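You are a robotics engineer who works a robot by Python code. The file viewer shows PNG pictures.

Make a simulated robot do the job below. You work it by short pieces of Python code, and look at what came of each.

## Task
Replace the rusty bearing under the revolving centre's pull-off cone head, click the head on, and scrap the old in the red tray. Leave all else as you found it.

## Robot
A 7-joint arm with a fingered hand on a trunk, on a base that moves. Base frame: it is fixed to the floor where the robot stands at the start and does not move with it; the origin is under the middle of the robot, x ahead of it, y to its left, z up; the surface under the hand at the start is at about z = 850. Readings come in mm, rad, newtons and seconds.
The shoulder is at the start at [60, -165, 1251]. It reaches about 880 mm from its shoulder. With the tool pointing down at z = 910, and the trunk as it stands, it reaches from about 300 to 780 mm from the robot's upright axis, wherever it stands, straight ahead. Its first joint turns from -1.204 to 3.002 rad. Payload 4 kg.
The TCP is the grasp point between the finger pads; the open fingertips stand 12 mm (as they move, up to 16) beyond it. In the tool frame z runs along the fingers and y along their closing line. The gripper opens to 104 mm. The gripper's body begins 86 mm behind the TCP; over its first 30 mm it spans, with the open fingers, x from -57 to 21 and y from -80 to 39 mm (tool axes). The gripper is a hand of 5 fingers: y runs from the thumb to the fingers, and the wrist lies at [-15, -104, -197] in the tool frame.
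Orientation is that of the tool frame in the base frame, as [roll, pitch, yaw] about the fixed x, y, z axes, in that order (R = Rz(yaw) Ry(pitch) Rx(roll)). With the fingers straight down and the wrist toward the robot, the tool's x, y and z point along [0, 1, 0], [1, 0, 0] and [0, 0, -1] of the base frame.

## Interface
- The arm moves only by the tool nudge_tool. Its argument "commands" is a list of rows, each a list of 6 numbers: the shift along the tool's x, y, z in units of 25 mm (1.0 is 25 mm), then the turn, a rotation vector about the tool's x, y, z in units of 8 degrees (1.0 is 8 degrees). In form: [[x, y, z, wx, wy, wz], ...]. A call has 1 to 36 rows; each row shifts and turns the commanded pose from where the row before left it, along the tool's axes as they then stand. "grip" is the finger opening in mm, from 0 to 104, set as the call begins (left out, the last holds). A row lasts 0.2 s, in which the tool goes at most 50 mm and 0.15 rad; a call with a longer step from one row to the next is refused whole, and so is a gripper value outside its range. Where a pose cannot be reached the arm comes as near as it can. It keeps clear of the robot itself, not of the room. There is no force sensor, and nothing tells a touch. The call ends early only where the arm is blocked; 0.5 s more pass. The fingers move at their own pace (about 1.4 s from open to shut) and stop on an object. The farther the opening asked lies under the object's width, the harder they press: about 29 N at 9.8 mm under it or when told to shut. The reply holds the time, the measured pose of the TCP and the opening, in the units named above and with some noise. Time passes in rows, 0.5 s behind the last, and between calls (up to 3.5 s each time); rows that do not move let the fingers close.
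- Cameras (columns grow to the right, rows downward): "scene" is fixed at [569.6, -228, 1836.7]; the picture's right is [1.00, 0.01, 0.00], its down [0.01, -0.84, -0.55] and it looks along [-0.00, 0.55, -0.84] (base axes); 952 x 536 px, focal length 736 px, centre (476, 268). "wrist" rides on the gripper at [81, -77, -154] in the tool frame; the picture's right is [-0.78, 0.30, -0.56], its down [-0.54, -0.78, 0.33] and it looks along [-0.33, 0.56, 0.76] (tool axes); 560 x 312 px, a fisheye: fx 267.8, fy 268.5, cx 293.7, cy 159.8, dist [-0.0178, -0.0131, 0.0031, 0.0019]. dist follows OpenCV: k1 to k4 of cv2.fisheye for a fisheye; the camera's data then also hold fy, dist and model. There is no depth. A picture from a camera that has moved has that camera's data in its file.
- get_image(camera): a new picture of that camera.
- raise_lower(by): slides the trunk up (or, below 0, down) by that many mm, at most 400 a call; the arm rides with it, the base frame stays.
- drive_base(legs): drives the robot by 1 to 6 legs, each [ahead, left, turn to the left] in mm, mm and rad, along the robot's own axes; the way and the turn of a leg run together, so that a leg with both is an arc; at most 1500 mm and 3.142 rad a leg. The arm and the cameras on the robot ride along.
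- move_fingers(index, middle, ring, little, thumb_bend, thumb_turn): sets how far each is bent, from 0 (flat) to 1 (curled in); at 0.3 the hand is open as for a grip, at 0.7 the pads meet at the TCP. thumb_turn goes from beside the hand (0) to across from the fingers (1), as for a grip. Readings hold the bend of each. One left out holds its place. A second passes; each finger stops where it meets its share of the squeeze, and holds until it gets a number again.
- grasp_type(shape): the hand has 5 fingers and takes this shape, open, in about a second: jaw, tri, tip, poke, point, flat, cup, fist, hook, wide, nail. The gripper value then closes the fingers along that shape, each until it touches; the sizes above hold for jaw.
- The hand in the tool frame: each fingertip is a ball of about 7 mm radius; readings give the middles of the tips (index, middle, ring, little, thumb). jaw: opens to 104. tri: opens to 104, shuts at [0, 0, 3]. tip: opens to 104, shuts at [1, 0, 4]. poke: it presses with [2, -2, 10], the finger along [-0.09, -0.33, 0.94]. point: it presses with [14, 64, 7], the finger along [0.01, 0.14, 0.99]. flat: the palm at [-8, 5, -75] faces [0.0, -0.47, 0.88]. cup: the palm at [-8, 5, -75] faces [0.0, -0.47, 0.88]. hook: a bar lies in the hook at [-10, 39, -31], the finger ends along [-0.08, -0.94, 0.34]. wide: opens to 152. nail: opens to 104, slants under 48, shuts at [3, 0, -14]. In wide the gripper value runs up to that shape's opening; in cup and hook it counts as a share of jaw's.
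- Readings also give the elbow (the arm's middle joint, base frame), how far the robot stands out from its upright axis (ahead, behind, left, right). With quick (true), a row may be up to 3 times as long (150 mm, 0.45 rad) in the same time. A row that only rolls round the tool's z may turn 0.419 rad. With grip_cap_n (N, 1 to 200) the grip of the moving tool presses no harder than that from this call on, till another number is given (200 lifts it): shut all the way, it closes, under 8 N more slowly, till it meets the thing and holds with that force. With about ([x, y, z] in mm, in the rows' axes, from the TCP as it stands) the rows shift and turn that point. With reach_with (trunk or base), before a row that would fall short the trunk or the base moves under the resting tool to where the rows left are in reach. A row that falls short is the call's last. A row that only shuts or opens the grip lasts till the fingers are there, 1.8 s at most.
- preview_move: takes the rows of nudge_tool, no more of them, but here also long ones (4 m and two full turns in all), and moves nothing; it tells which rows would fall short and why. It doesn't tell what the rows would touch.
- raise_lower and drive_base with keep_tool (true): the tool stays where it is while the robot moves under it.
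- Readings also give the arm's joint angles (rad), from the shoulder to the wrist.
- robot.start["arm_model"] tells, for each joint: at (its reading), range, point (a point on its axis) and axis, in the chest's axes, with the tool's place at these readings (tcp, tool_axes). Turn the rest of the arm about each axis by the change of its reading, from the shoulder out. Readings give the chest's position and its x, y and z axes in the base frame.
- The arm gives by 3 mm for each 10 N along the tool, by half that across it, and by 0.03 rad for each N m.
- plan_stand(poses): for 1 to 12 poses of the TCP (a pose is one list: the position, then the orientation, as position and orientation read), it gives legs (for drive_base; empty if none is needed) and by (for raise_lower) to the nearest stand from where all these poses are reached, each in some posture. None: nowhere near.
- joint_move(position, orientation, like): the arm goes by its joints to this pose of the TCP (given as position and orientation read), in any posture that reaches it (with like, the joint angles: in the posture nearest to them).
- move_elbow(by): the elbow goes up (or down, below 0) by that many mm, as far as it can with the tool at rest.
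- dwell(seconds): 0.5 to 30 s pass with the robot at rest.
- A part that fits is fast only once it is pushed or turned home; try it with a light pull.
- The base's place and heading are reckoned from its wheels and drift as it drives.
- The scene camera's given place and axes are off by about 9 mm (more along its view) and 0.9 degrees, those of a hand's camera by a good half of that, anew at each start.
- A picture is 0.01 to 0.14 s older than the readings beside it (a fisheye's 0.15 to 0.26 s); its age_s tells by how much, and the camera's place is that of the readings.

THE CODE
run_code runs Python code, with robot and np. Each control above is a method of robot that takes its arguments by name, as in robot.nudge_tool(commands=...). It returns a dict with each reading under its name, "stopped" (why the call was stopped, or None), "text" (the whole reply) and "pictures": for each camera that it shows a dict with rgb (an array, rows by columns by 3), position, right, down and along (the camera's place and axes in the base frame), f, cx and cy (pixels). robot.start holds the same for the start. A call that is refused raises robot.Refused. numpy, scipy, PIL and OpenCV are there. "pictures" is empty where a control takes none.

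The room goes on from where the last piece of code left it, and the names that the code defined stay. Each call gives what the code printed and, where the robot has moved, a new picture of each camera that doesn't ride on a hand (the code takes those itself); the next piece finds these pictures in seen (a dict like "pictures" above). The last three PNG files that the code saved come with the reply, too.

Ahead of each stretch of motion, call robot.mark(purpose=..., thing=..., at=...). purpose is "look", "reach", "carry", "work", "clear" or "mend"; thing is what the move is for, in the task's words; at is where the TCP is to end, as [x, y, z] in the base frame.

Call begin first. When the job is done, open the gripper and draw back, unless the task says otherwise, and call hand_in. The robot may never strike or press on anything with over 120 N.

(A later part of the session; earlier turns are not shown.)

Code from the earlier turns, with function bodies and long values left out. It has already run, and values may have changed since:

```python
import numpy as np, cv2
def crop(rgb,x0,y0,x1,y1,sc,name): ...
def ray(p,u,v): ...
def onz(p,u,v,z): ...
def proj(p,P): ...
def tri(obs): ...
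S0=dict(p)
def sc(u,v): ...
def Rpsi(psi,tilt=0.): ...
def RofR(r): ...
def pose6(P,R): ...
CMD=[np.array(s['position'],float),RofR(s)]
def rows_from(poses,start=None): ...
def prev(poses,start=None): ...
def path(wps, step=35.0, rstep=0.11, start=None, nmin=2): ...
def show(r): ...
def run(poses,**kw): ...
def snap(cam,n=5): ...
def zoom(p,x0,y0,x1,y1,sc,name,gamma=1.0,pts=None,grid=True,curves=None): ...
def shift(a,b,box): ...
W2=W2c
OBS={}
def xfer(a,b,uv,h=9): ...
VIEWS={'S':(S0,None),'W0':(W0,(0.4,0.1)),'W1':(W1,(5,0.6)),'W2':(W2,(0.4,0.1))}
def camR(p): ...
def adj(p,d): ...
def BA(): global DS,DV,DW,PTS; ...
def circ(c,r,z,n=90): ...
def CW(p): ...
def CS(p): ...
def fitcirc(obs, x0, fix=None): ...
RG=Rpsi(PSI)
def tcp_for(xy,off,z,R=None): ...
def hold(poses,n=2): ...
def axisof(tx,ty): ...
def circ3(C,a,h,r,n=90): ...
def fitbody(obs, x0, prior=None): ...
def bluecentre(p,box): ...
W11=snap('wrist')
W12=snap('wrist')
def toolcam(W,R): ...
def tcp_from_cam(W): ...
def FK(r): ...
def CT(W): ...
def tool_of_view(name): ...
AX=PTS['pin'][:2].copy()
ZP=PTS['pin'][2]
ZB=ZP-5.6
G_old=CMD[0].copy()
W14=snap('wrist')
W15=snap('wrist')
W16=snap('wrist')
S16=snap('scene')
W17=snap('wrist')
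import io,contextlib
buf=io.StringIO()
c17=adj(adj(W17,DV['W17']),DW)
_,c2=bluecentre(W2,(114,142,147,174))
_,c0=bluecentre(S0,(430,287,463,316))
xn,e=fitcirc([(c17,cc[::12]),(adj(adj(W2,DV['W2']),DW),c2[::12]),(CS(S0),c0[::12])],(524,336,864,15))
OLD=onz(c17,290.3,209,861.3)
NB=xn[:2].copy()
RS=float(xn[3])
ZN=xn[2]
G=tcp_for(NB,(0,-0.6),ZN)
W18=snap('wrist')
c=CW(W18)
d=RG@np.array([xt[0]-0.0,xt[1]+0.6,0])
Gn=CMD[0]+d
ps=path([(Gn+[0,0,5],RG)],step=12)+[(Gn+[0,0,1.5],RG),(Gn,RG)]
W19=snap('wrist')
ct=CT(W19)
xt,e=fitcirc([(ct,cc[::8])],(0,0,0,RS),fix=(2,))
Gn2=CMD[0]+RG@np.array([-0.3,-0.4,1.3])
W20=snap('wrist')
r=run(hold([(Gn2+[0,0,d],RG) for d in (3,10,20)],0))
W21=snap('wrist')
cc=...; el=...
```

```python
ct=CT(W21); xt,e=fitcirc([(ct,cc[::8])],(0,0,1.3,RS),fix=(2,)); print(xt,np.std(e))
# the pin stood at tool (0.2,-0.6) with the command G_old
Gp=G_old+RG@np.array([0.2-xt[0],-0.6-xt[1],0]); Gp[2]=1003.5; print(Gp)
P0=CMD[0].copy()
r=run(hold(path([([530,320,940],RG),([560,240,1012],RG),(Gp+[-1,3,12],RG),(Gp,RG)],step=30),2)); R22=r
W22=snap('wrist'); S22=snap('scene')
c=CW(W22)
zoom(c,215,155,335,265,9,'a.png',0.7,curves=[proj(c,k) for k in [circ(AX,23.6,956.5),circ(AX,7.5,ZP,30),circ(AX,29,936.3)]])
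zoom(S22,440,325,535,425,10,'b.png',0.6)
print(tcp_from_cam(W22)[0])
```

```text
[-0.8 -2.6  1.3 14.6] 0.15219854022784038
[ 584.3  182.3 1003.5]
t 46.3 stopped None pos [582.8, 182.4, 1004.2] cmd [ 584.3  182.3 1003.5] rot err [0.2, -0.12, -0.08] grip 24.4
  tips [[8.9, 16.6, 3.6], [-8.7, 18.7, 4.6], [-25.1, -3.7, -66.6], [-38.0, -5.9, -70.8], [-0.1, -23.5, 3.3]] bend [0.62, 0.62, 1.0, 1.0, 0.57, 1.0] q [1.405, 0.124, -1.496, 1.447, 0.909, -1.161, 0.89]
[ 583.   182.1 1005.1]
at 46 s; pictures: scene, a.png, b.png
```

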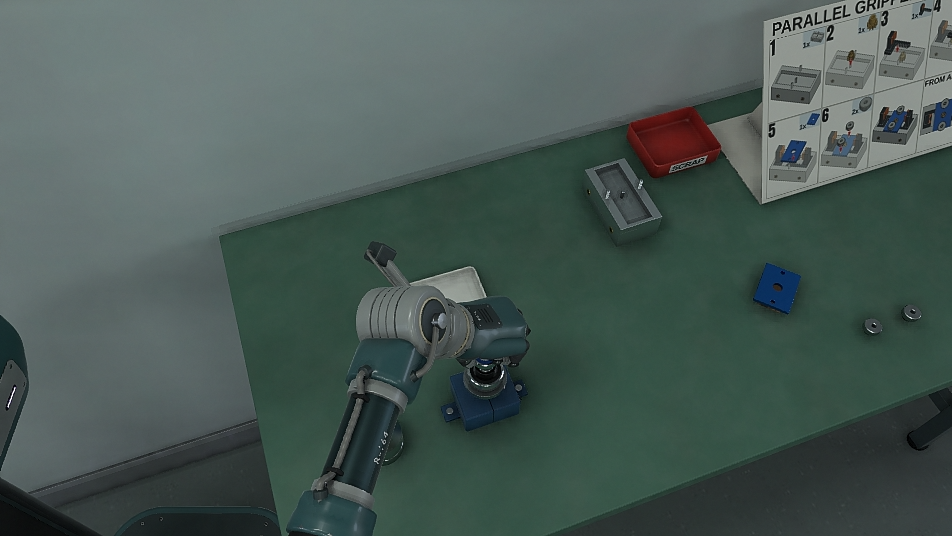

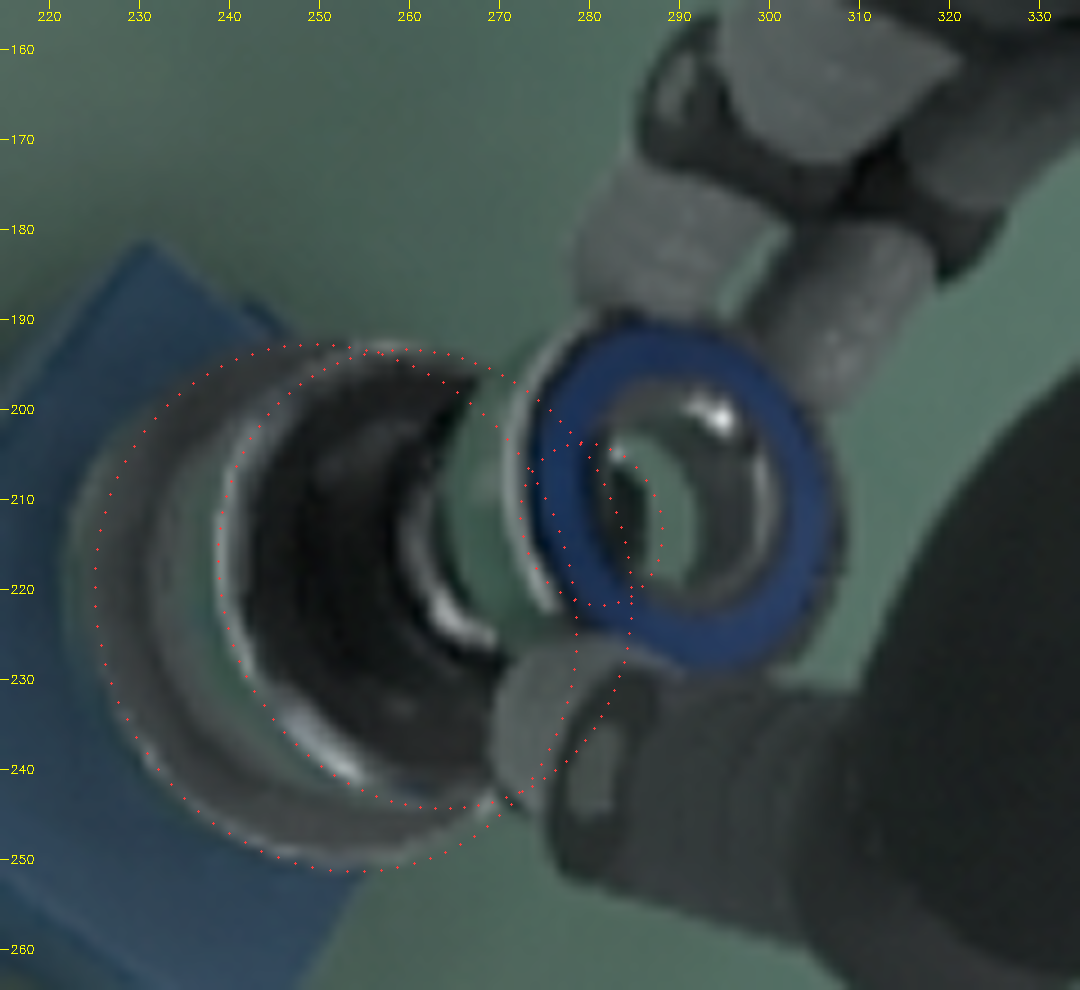

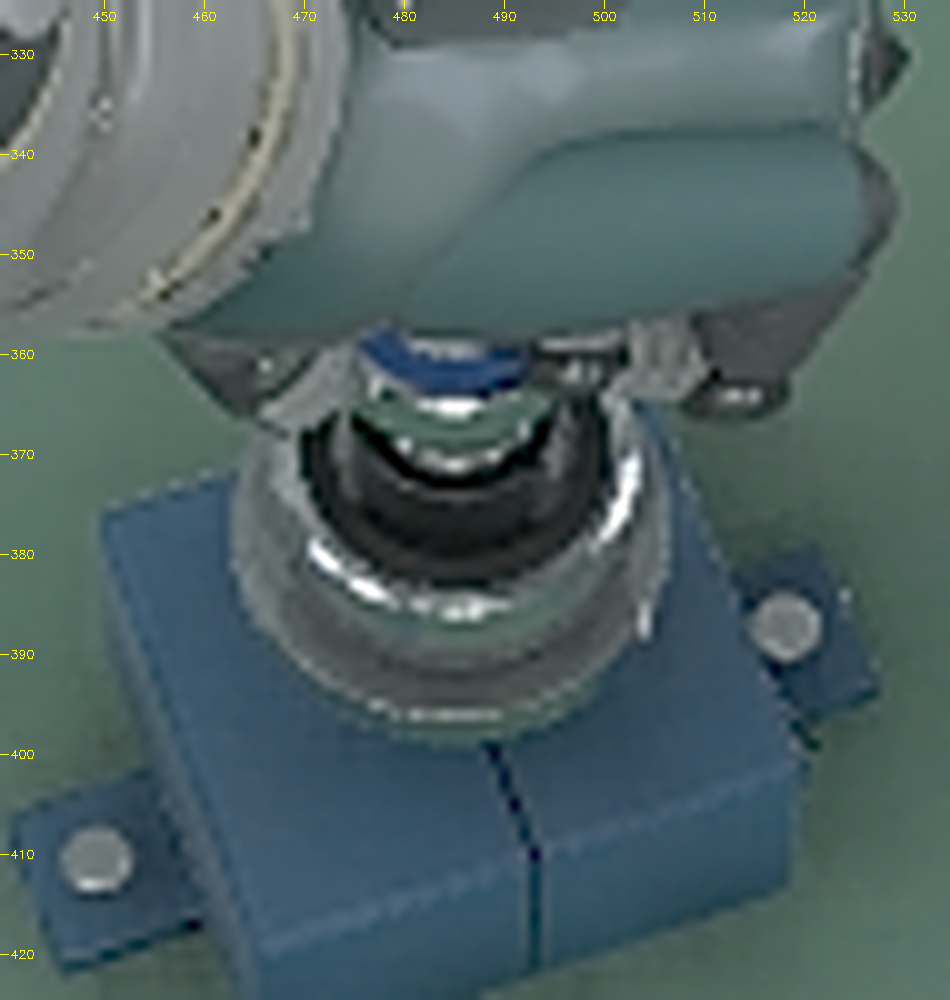

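```python
def axis_in_tool(W,zt,ref=None):
    # follow patches of the fixed spindle from the reference view W12; zt: height of the TCP now
    Pr,Rr=tool_of_view('W12'); cr=adj(adj(W12,DV['W12']),DW); out=[]
    ct=CT(W)
    for uv,z in [((240,212),956.5),((250,238),956.5),((250,197),956.5),((231,238),936.3),((231.5,184),893.3),((243,268),893.3)]:
        X=onz(cr,*uv,z); g=proj(CW(W),X)[0]
        Wb=dict(W); M=np.array([[1,0,g[0]-uv[0]],[0,1,g[1]-uv[1]]]); Wb['rgb']=cv2.warpAffine(W['rgb'],M,(560,312),flags=cv2.INTER_CUBIC|cv2.WARP_INVERSE_MAP)
        q=np.array(xfer(W12,Wb,uv,h=7))+g-np.array(uv)
        Xt=onz(ct,*q,zt-z)-RG.T@np.r_[X[:2]-AX,0]
        out.append(Xt[:2])
    return np.array(out)
print(axis_in_tool(W22,1004.7))
print('ref W15',axis_in_tool(W15,1006.8)); print('ref W14',axis_in_tool(W14,979.0)[:4])
el,cc=bluecentre(W22,(266,182,314,234)); print(el)
xt,e=fitcirc([(CT(W22),cc[::8])],(0,0,1.3,RS),fix=(2,)); print('bearing',xt,np.std(e))
print('pin edge',fitcirc([(CT(W22),[(283.5,205),(286.2,211),(286,217)])],(0,-2,1004.7-ZP,7.0),fix=(2,3)))
zoom(W22,255,180,315,240,18,'a.png',0.55,curves=[proj(CT(W22),circ(xt,7.5,1.3,40)),proj(CT(W22),circ(xt,7.5,12.3,40)),proj(CT(W22),circ(xt,17.5,12.3,60))])
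```

```text
[[-0.5 -1.1]
 [-0.9 -0.6]
 [-1.  -1.2]
 [-1.3 -1.5]
 [ 0.  -1.5]
 [-0.5 -1.5]]
ref W15 [[ 0.5 -0.2]
 [ 0.5  0.3]
 [ 0.1 -0.1]
 [-0.3 -0.9]
 [ 1.4 -0.7]
 [ 0.3 -1.2]]
ref W14 [[ 0.6 -0.8]
 [ 0.8 -1.3]
 [ 0.7 -2.3]
 [ 0.1 -1.5]]
((290.33404541015625, 209.86834716796875), (30.925621032714844, 38.11727523803711), 158.59715270996094)
bearing [-0.8 -2.6  1.3 14.5] 0.16969384196251788
pin edge (array([ 0. , -1.6, 17.5,  7. ]), array([ 0.3, -0.4,  0.3]))
at 46 s; pictures: a.png
```

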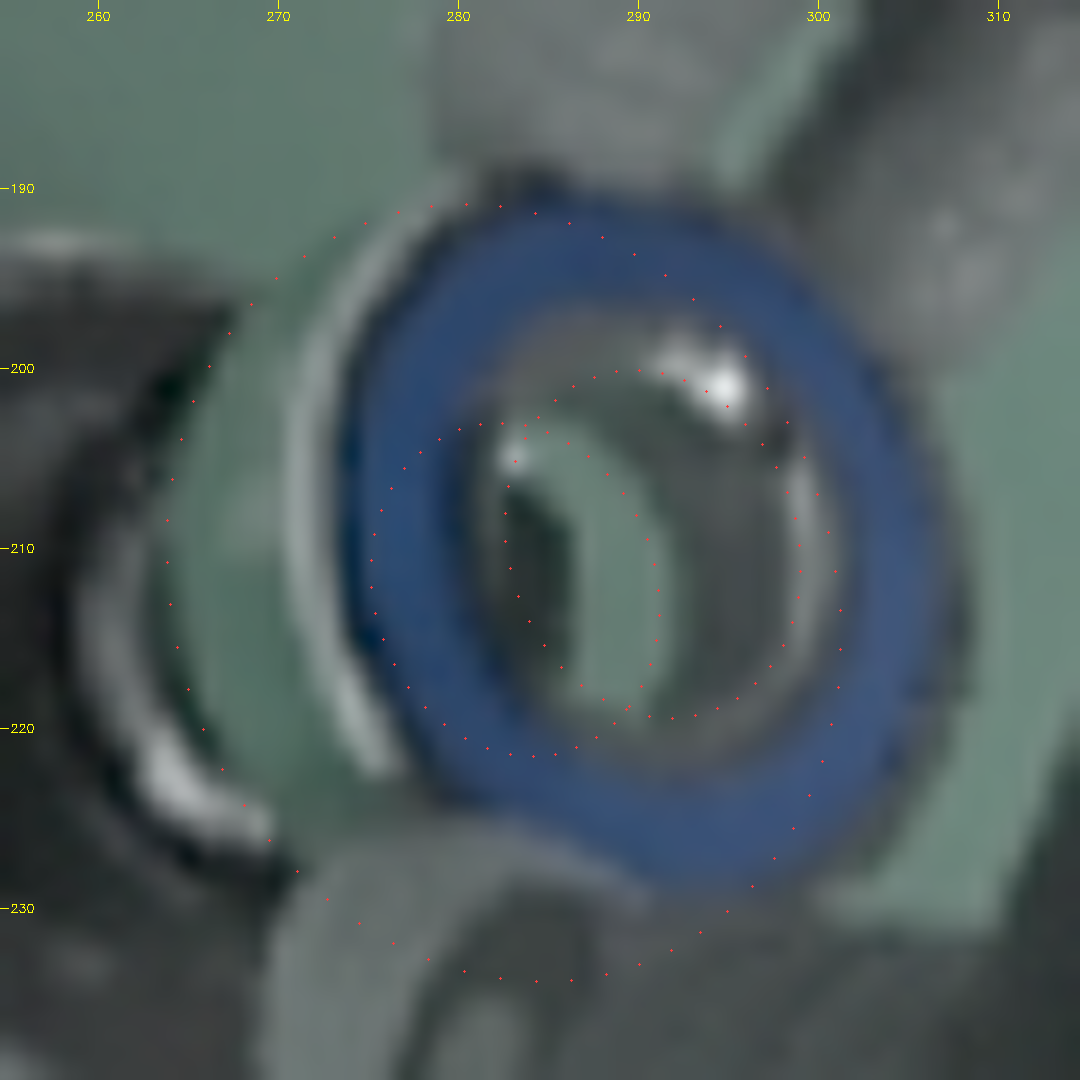

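```python
Gq=CMD[0]+RG@np.array([0.2,1.3,0])
robot.mark(purpose='work',thing='new bearing',at=[Gq[0],Gq[1],982])
r=run(hold([(np.r_[Gq[:2],z],RG) for z in(1002.5,1000.5,998.5,996.5,994.5)],2)); R23=r
W23=snap('wrist')
el,cc=bluecentre(W23,(266,182,314,234)); print(el)
print(tcp_from_cam(W23)[0]); print(axis_in_tool(W23,995.7))
zoom(W23,245,170,320,245,14,'a.png',0.55)
```

```text
t 47.7 stopped None pos [584.5, 182.8, 996.9] cmd [585.3 183.2 994.5] rot err [0.2, -0.12, -0.08] grip 24.4
  tips [[8.9, 16.6, 3.6], [-8.7, 18.7, 4.6], [-25.1, -3.7, -66.6], [-38.0, -5.9, -70.8], [-0.1, -23.5, 3.3]] bend [0.62, 0.62, 1.0, 1.0, 0.57, 1.0] q [1.393, 0.119, -1.501, 1.435, 0.899, -1.148, 0.887]
((290.3559265136719, 209.86892700195312), (31.376142501831055, 38.24105453491211), 154.92698669433594)
[584.8 183.5 997.4]
[[-0.8 -2.6]
 [-0.7 -3.5]
 [-1.2 -3.7]
 [-1.2 -4. ]
 [-0.6 -4.4]
 [-0.8 -4. ]]
at 48 s; pictures: scene, a.png
```

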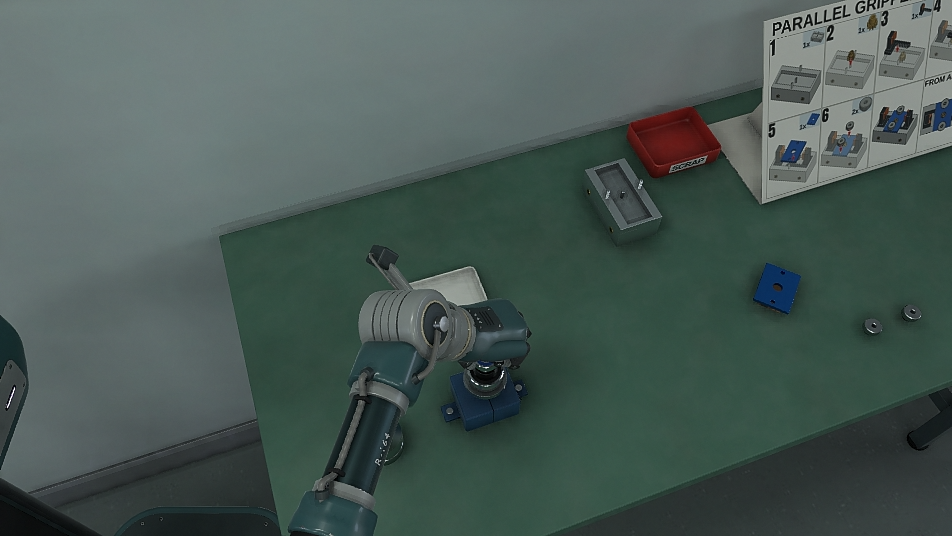

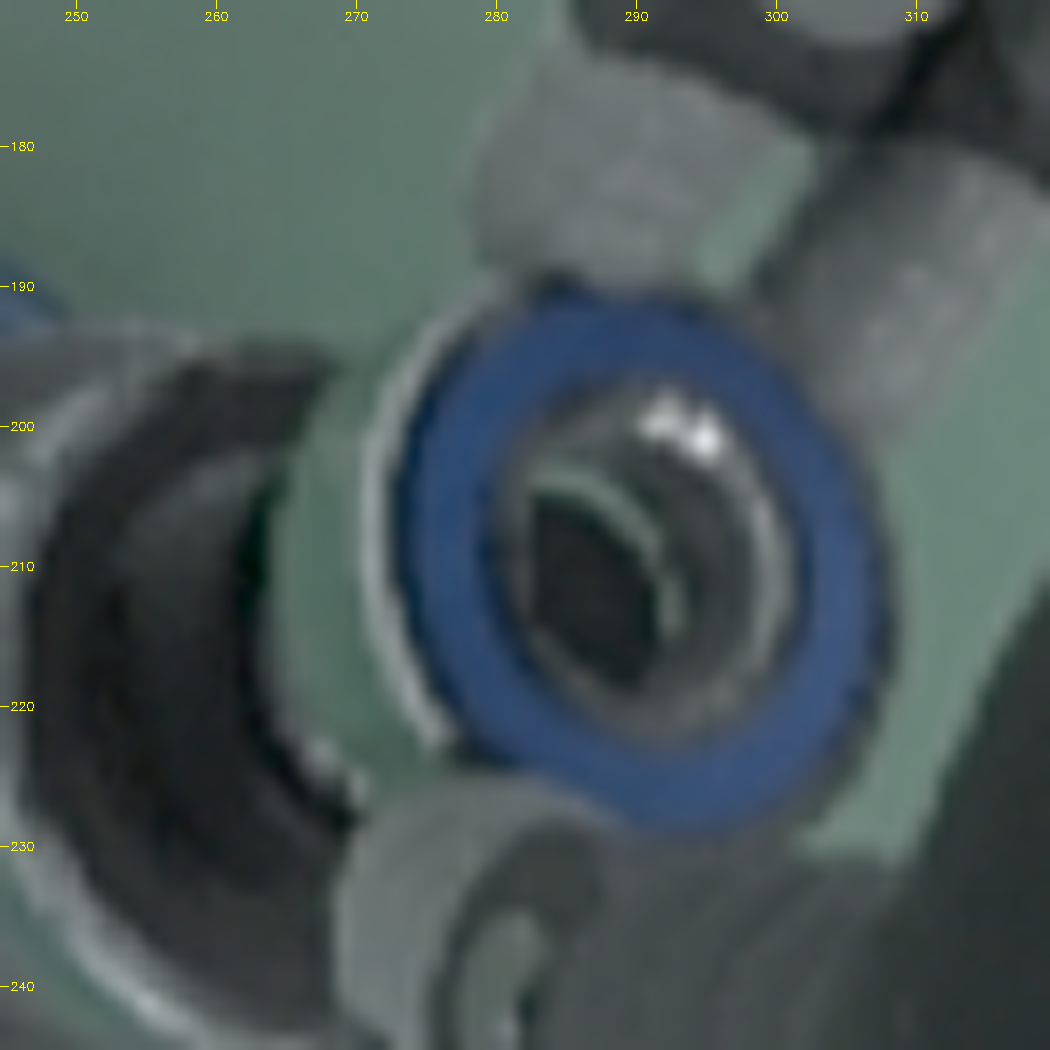

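```python
Gq=CMD[0]+RG@np.array([-0.4,-0.6,0])
r=run(hold([(np.r_[Gq[:2],z],RG) for z in(993.5,991.5,989,986.5,984,982,980.5,979.3)],2)); R24=r
W24=snap('wrist'); S24=snap('scene')
el,cc=bluecentre(W24,(266,182,318,234)); print(el)
print(tcp_from_cam(W24)[0])
zoom(W24,245,170,320,245,14,'a.png',0.55)
zoom(S24,440,325,535,425,10,'b.png',0.6)
```

```text
t 49.8 stopped None pos [582.6, 181.9, 982.6] cmd [585.  182.5 979.3] rot err [0.26, -0.22, -0.19] grip 24.7
  tips [[8.9, 16.6, 3.6], [-8.1, 18.0, 2.9], [-25.1, -3.7, -66.6], [-38.0, -5.9, -70.8], [-0.1, -23.5, 3.3]] bend [0.63, 0.62, 1.0, 1.0, 0.57, 1.0] q [1.372, 0.122, -1.527, 1.426, 0.878, -1.115, 0.899]
((291.0260314941406, 209.99020385742188), (31.045394897460938, 38.00675964355469), 157.6000213623047)
[583.  182.9 981.6]
at 50 s; pictures: scene, a.png, b.png
```

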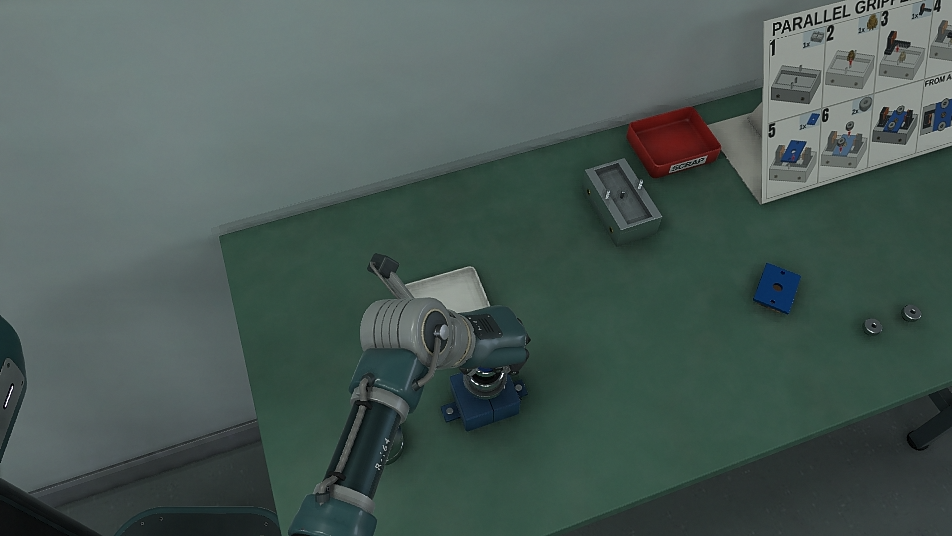

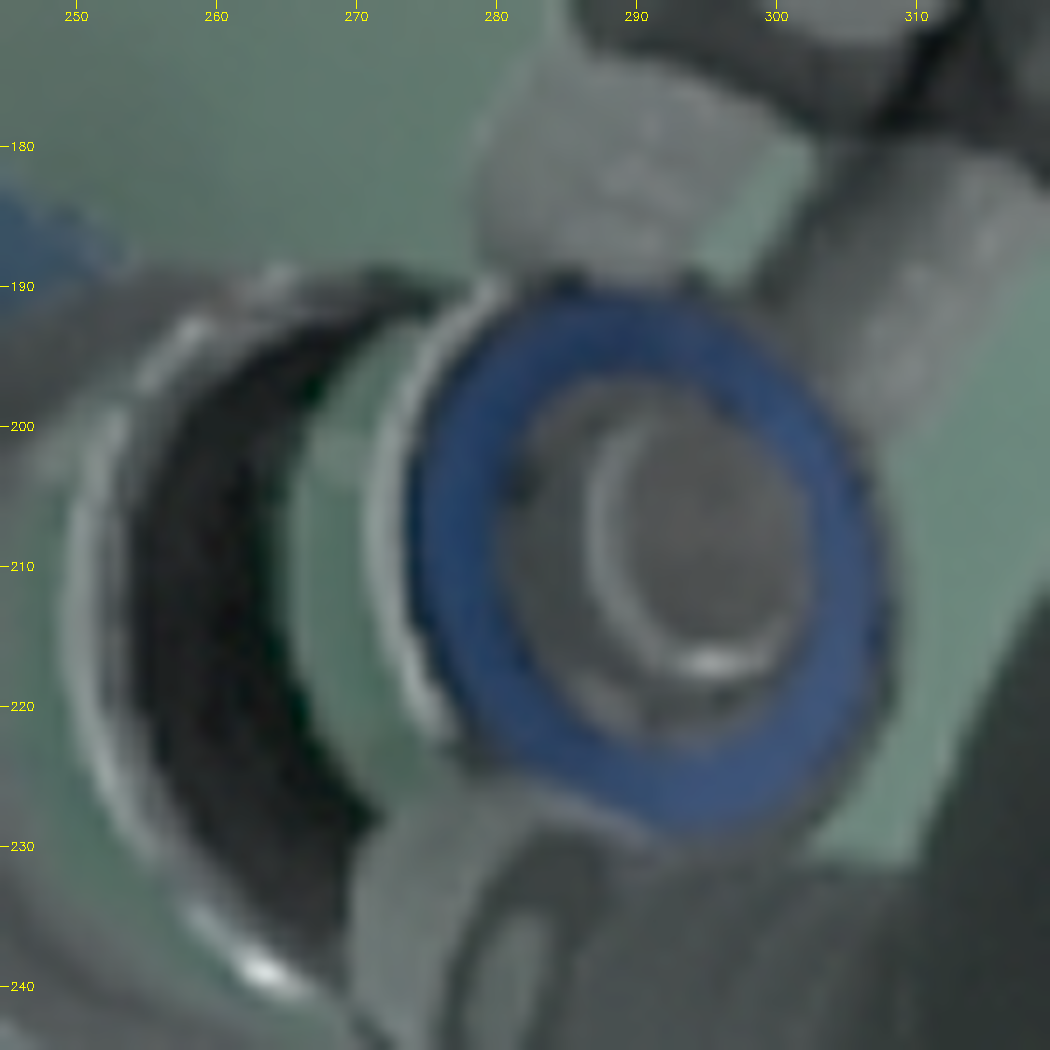

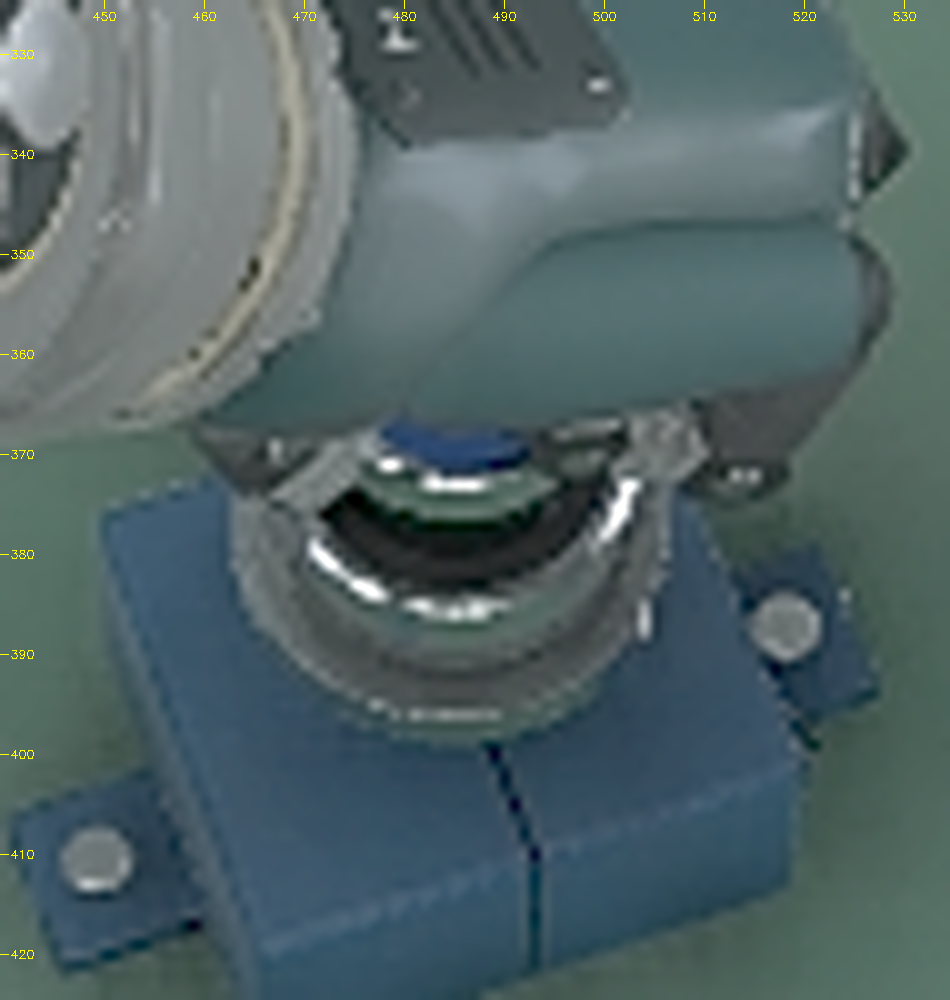

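```python
zoom(S16,350,400,420,475,12,'c.png',0.6)
c11=CW(W11)
xh,e=fitcirc([(c11,[(252,200),(253,212),(257,223),(265,233),(270,236.5)])],(443,116,895.7,29),fix=(2,3)); print(xh,e, onz(c11,321.5,185.3,937.5))
HD=(xh[:2]+onz(c11,321.5,185.3,937.5)[:2])/2
P0=CMD[0].copy()
robot.mark(purpose='clear',thing='new bearing',at=(P0+[0,0,30]).tolist())
r=run([(P0+[-0.5,0,1.5],RG)]*2,grip=80)
G=tcp_for(HD,(-0.5,-0.5),882)
robot.mark(purpose='reach',thing='cone head',at=G.tolist())
r=run(hold(path([(P0+[-2,-1,27],RG),([520,152,1012],RG),(np.r_[G[:2]+[8,4],975],RG),(np.r_[G[:2],945],RG)],step=30),2)); R25=r
W25=snap('wrist'); S25=snap('scene')
c=CW(W25)
zoom(c,205,165,325,275,9,'a.png',0.6,curves=[proj(c,k) for k in [circ(HD,29,895.7),circ(HD,4,937.5,20),circ(HD,29,851.2)]])
zoom(c,270,10,440,170,7,'b.png',0.7)
print(tcp_from_cam(W25)[0])
```

```text
[441.2 113.7 895.7  29. ] [-0.2  0.   0.3  0.1 -0.3] [443.8 114.6 937.5]
t 50.7 stopped None pos [584.4, 180.9, 982.8] cmd [584.5 182.5 980.8] rot err [0.2, -0.12, -0.19] grip 31.5
  tips [[8.1, 20.9, 4.0], [-8.8, 21.8, 3.6], [-25.1, -3.7, -66.6], [-38.0, -5.9, -70.8], [-0.5, -28.0, 2.6]] bend [0.59, 0.59, 1.0, 1.0, 0.55, 1.0] q [1.374, 0.124, -1.525, 1.429, 0.878, -1.121, 0.899]
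t 53.6 stopped None pos [441.1, 113.5, 945.3] cmd [442.7 114.8 945. ] rot err [0.2, -0.12, -0.19] grip 81.6
  tips [[8.4, 46.1, 3.6], [-9.4, 47.4, 4.2], [-25.4, -6.7, -55.1], [-36.9, -8.6, -62.1], [-0.3, -48.4, 3.3]] bend [0.4, 0.39, 0.95, 0.96, 0.38, 0.99] q [1.279, 0.374, -1.627, 2.039, 0.644, -1.307, 1.244]
[441.  111.8 945.5]
at 54 s; pictures: scene, c.png, a.png, b.png
```

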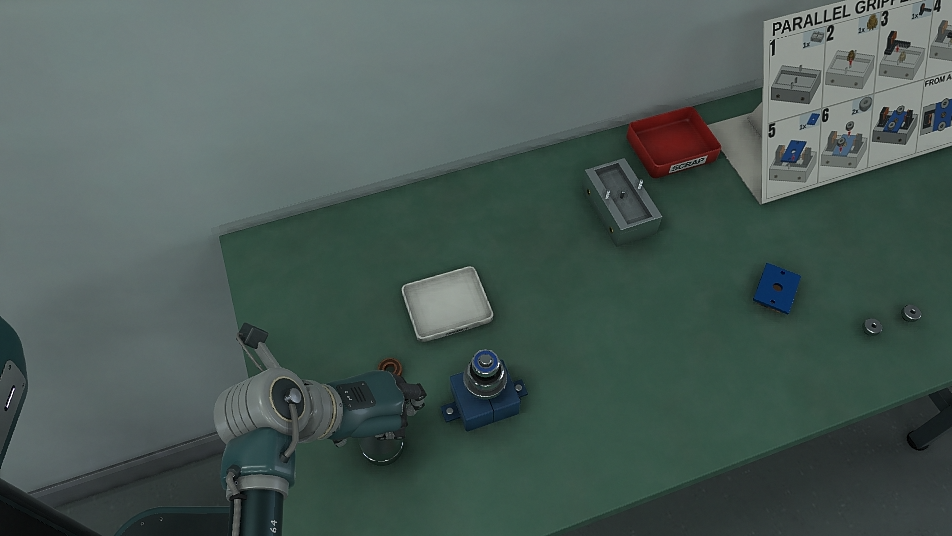

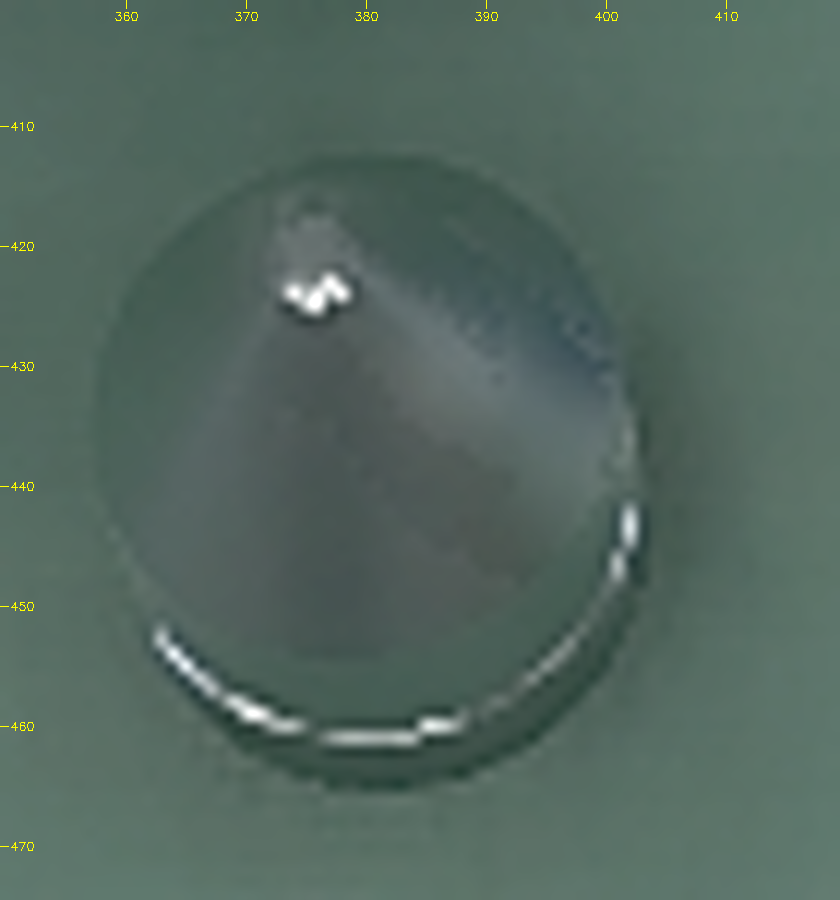

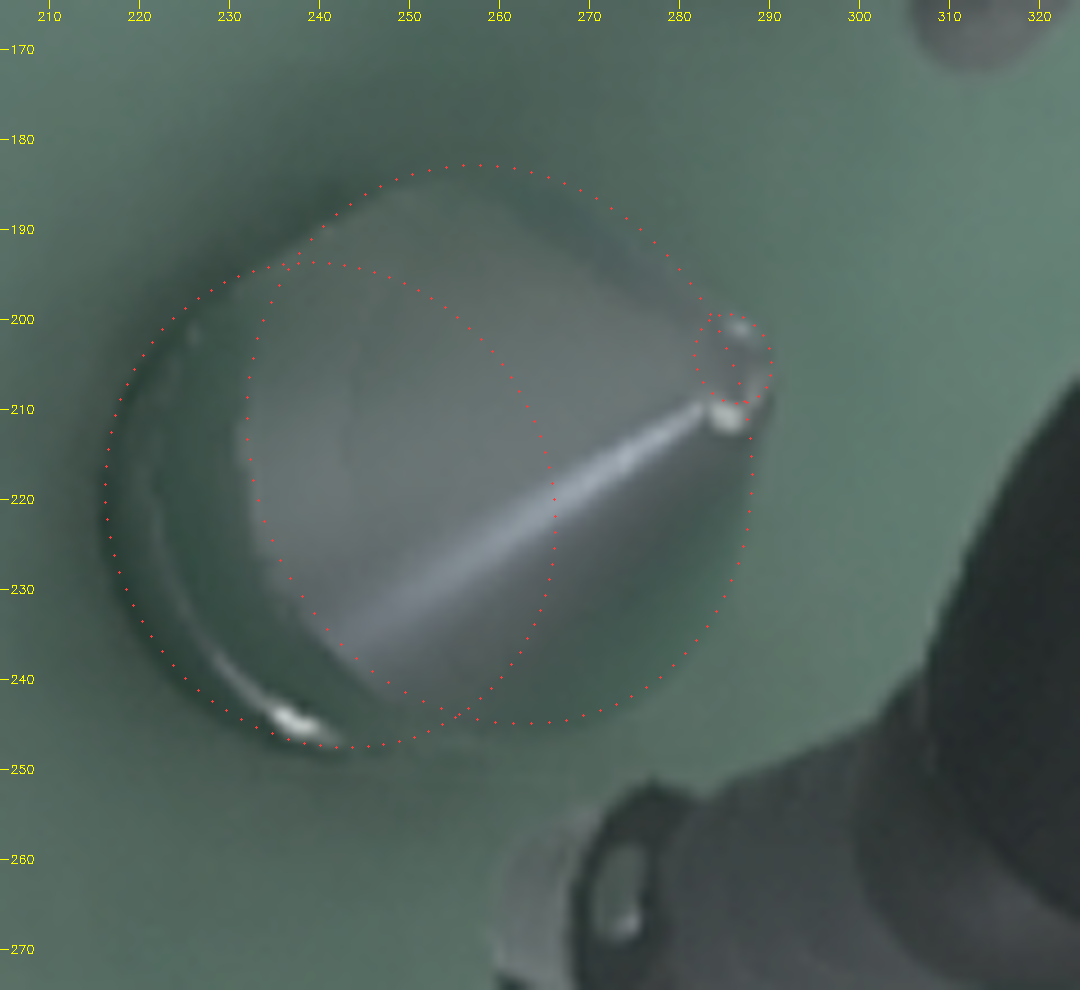

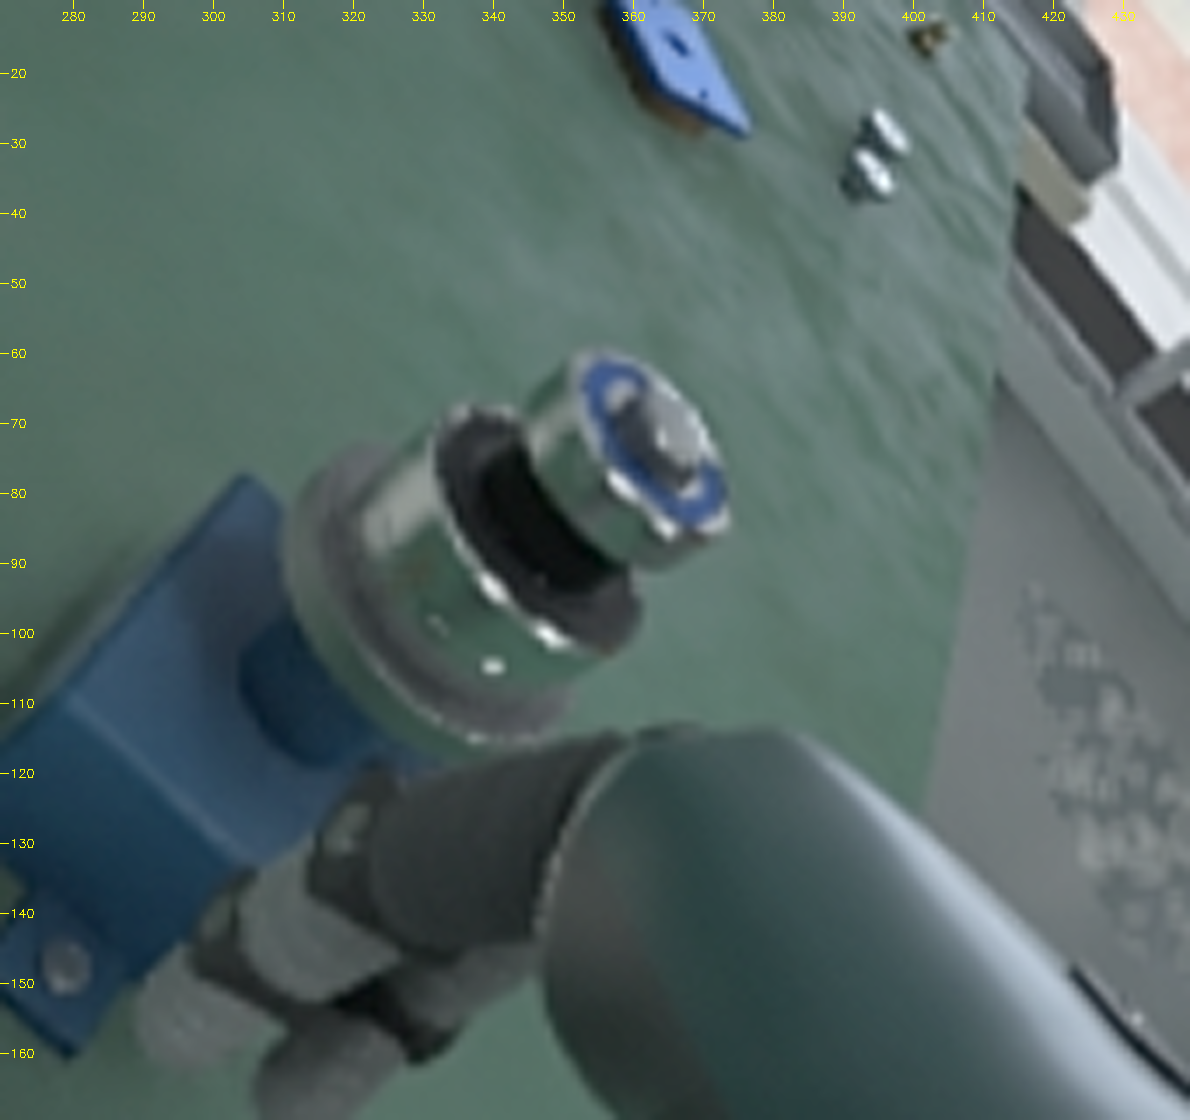

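```python
zoom(c,315,50,390,125,14,'b.png',0.7,curves=[proj(c,k) for k in [circ(AX,17.3,ZB,60),circ(AX,17.3,ZB-11,60),circ(AX,6,ZP,20),circ(AX,23.6,956.5)]])
ct=CT(W25)
xh,e=fitcirc([(ct,[(230.8,214),(232.5,224),(237,233),(243,239.5),(248,242.5),(240,190),(248,185.3)])],(0,0,945.4-895.7,29),fix=(2,3)); print(xh,e)
xb_,e=fitcirc([(ct,[(215.8,220),(219,233),(226,242),(236,248),(220,204),(229,196.5)])],(0,0,945.4-851.2,29),fix=(2,3)); print(xb_,e)
xt_=onz(ct,286,205.8,945.4-937.5); print(xt_)
m=(xh[:2]+xb_[:2]+xt_[:2])/3; print(m)
Gh=CMD[0]+RG@np.array([m[0]+0.5,m[1]+0.3,0]); Gh[2]=880.0
robot.mark(purpose='reach',thing='cone head',at=Gh.tolist())
r=run(hold(path([(Gh,RG)],step=20),2),grip=72); R26=r
W26=snap('wrist'); ct=CT(W26); zc=tcp_from_cam(W26)[0]; print(zc)
zz=(zc[2]+r['position'][2])/2
zoom(ct,235,145,365,275,8,'a.png',0.6,curves=[proj(ct,k) for k in [circ((-0.5,-0.3),29,zz-895.7),circ((-0.5,-0.3),4,zz-937.5,20),circ((-0.5,-0.3),29,zz-851.2)]])
```

```text
[ 2.   0.7 49.7 29. ] [-0.2  0.   0.2  0.2 -0.2  0.   0. ]
[ 1.4  1.2 94.2 29. ] [-0.2 -0.1 -0.1  0.5  0.3  0.2]
[0.9 1.4 7.9]
[1.4 1.1]
t 55.3 stopped None pos [442.3, 118.0, 882.8] cmd [442.9 117.2 880. ] rot err [0.2, -0.12, -0.19] grip 75.0
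  tips [[9.2, 43.7, 4.1], [-8.8, 42.4, 3.4], [-25.4, -6.7, -55.1], [-35.8, -7.9, -62.2], [0.5, -43.5, 2.7]] bend [0.42, 0.43, 0.95, 0.96, 0.41, 0.99] q [1.176, 0.354, -1.703, 1.946, 0.506, -1.216, 1.265]
[441.5 117.2 883.2]
at 55 s; pictures: scene, b.png, a.png
```

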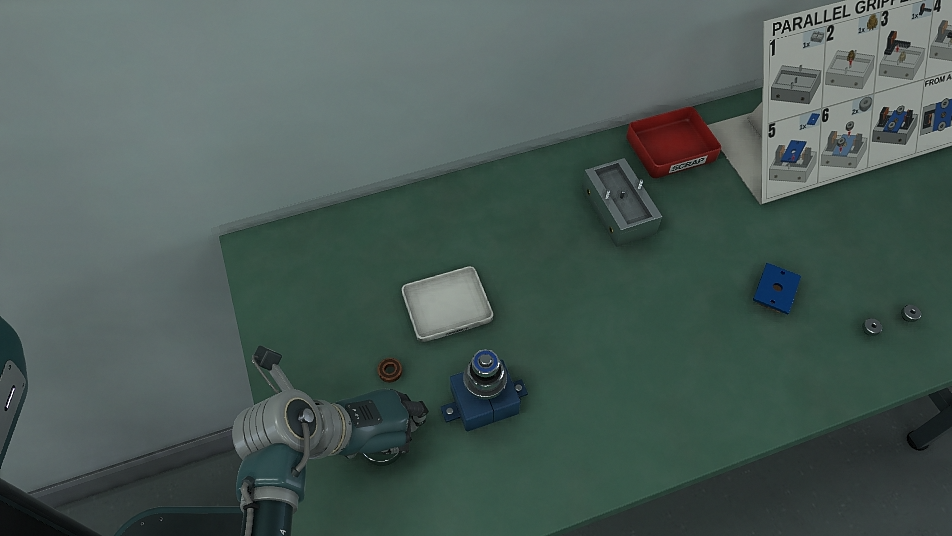

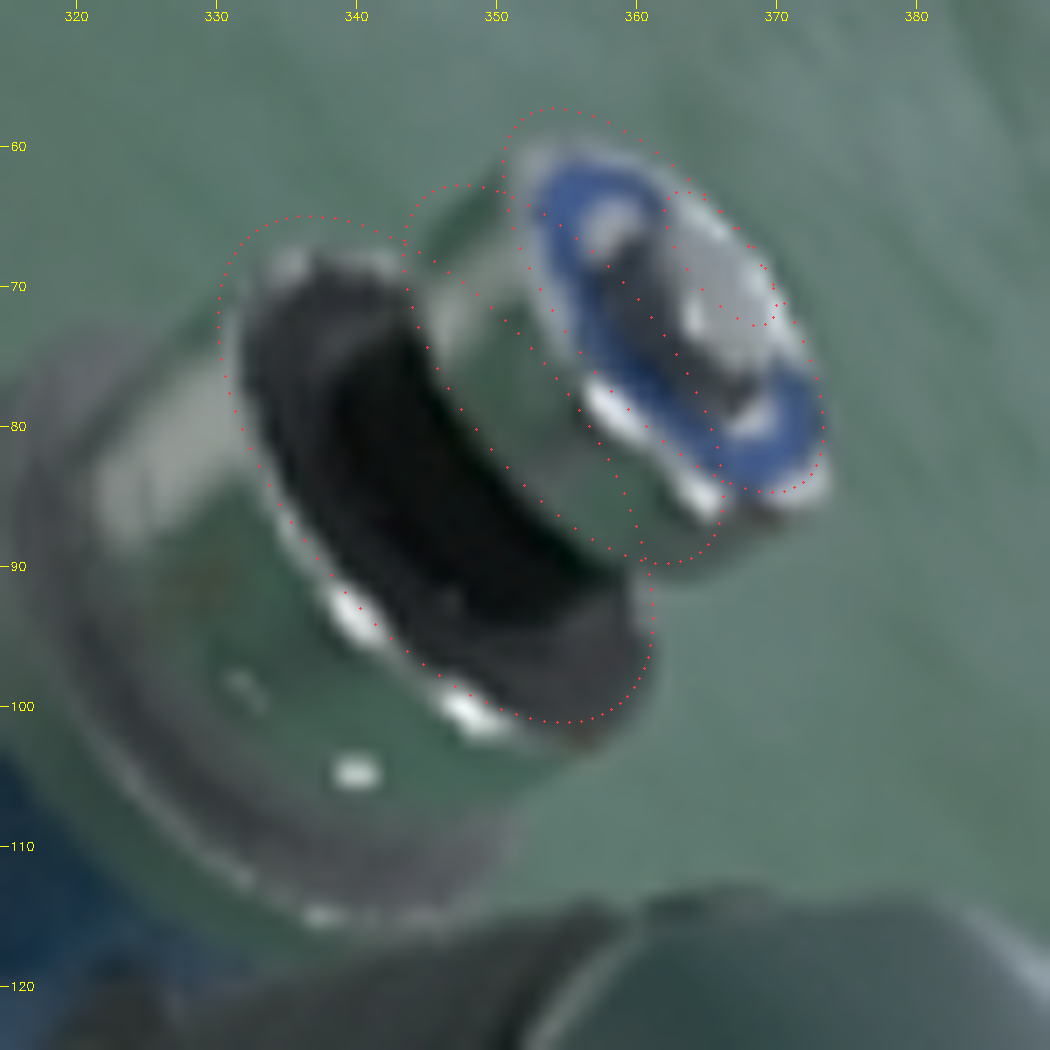

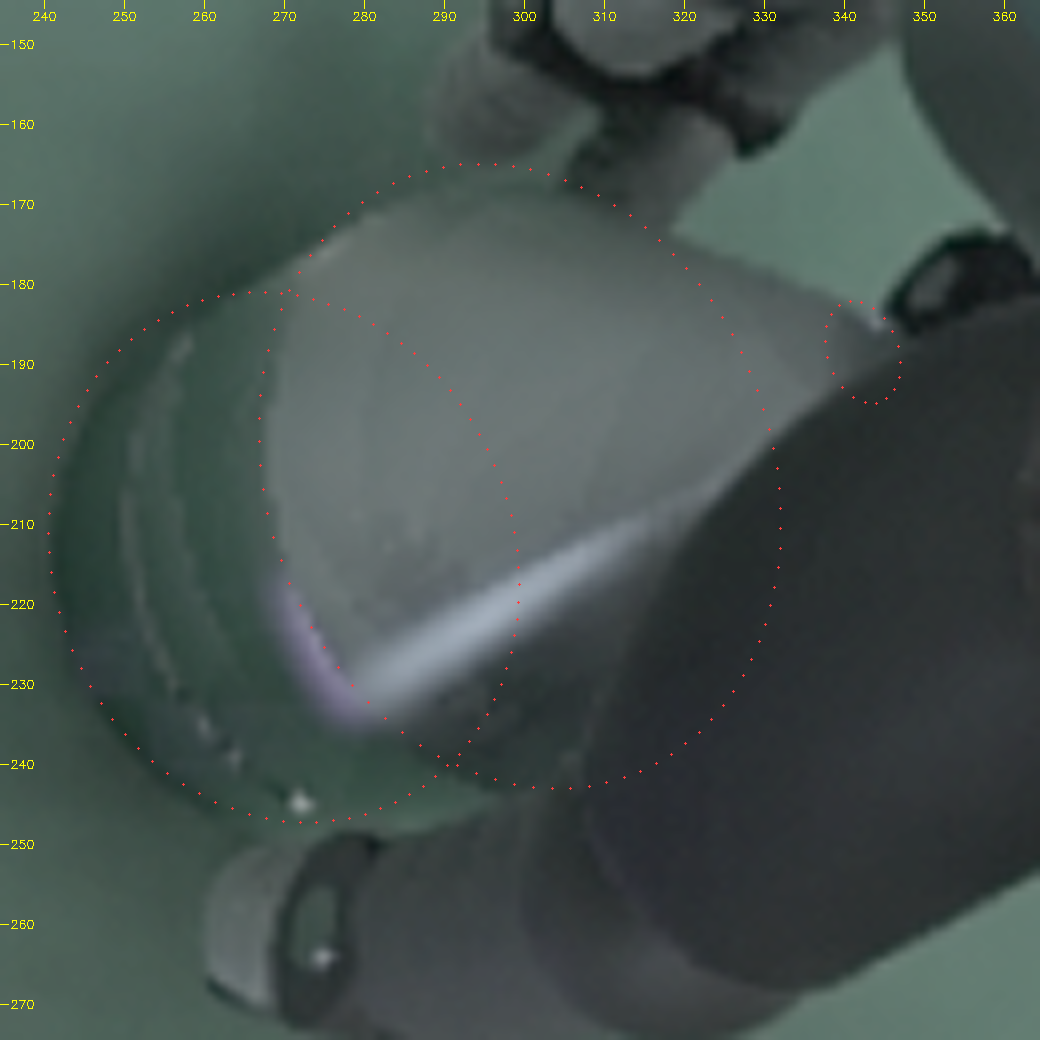

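```python
Gh=CMD[0]+RG@np.array([-0.5,-0.7,0])
r=run([(Gh,RG)]*5,grip=0,grip_cap_n=22); R27=r
W27=snap('wrist')
robot.mark(purpose='carry',thing='cone head',at=[582,180,968])
r=run(hold([(Gh+[0,0,d],RG) for d in (3,10,22,34)],1)); R28=r
W28=snap('wrist'); S28=snap('scene')
for W,nm in((W27,'a.png'),(W28,'b.png')):
    ct=CT(W)
    zoom(ct,235,145,365,275,8,nm,0.6,curves=[proj(ct,k) for k in [circ((-0.5,-0.3),29,zz-895.7),circ((-0.5,-0.3),4,zz-937.5,20),circ((-0.5,-0.3),29,zz-851.2)]])
```

```text
t 57.6 stopped None pos [442.3, 116.6, 883.0] cmd [442.6 116.4 880. ] rot err [0.12, -0.1, -0.08] grip 46.0
  tips [[8.9, 30.3, 3.5], [-8.4, 32.0, 4.0], [-25.1, -6.1, -64.2], [-35.5, -5.2, -68.6], [-0.3, -33.1, 3.2]] bend [0.51, 0.51, 1.0, 1.0, 0.55, 1.0] q [1.176, 0.358, -1.703, 1.948, 0.506, -1.216, 1.264]
t 58.9 stopped None pos [443.0, 115.6, 918.2] cmd [442.6 116.4 914. ] rot err [0.12, -0.1, -0.08] grip 45.6
  tips [[8.9, 30.3, 3.5], [-8.4, 32.0, 4.0], [-24.7, -4.9, -65.0], [-36.5, -5.6, -71.1], [-0.3, -33.1, 3.2]] bend [0.51, 0.51, 1.0, 1.0, 0.55, 1.0] q [1.227, 0.367, -1.653, 2.0, 0.581, -1.272, 1.243]
at 59 s; pictures: scene, a.png, b.png
```

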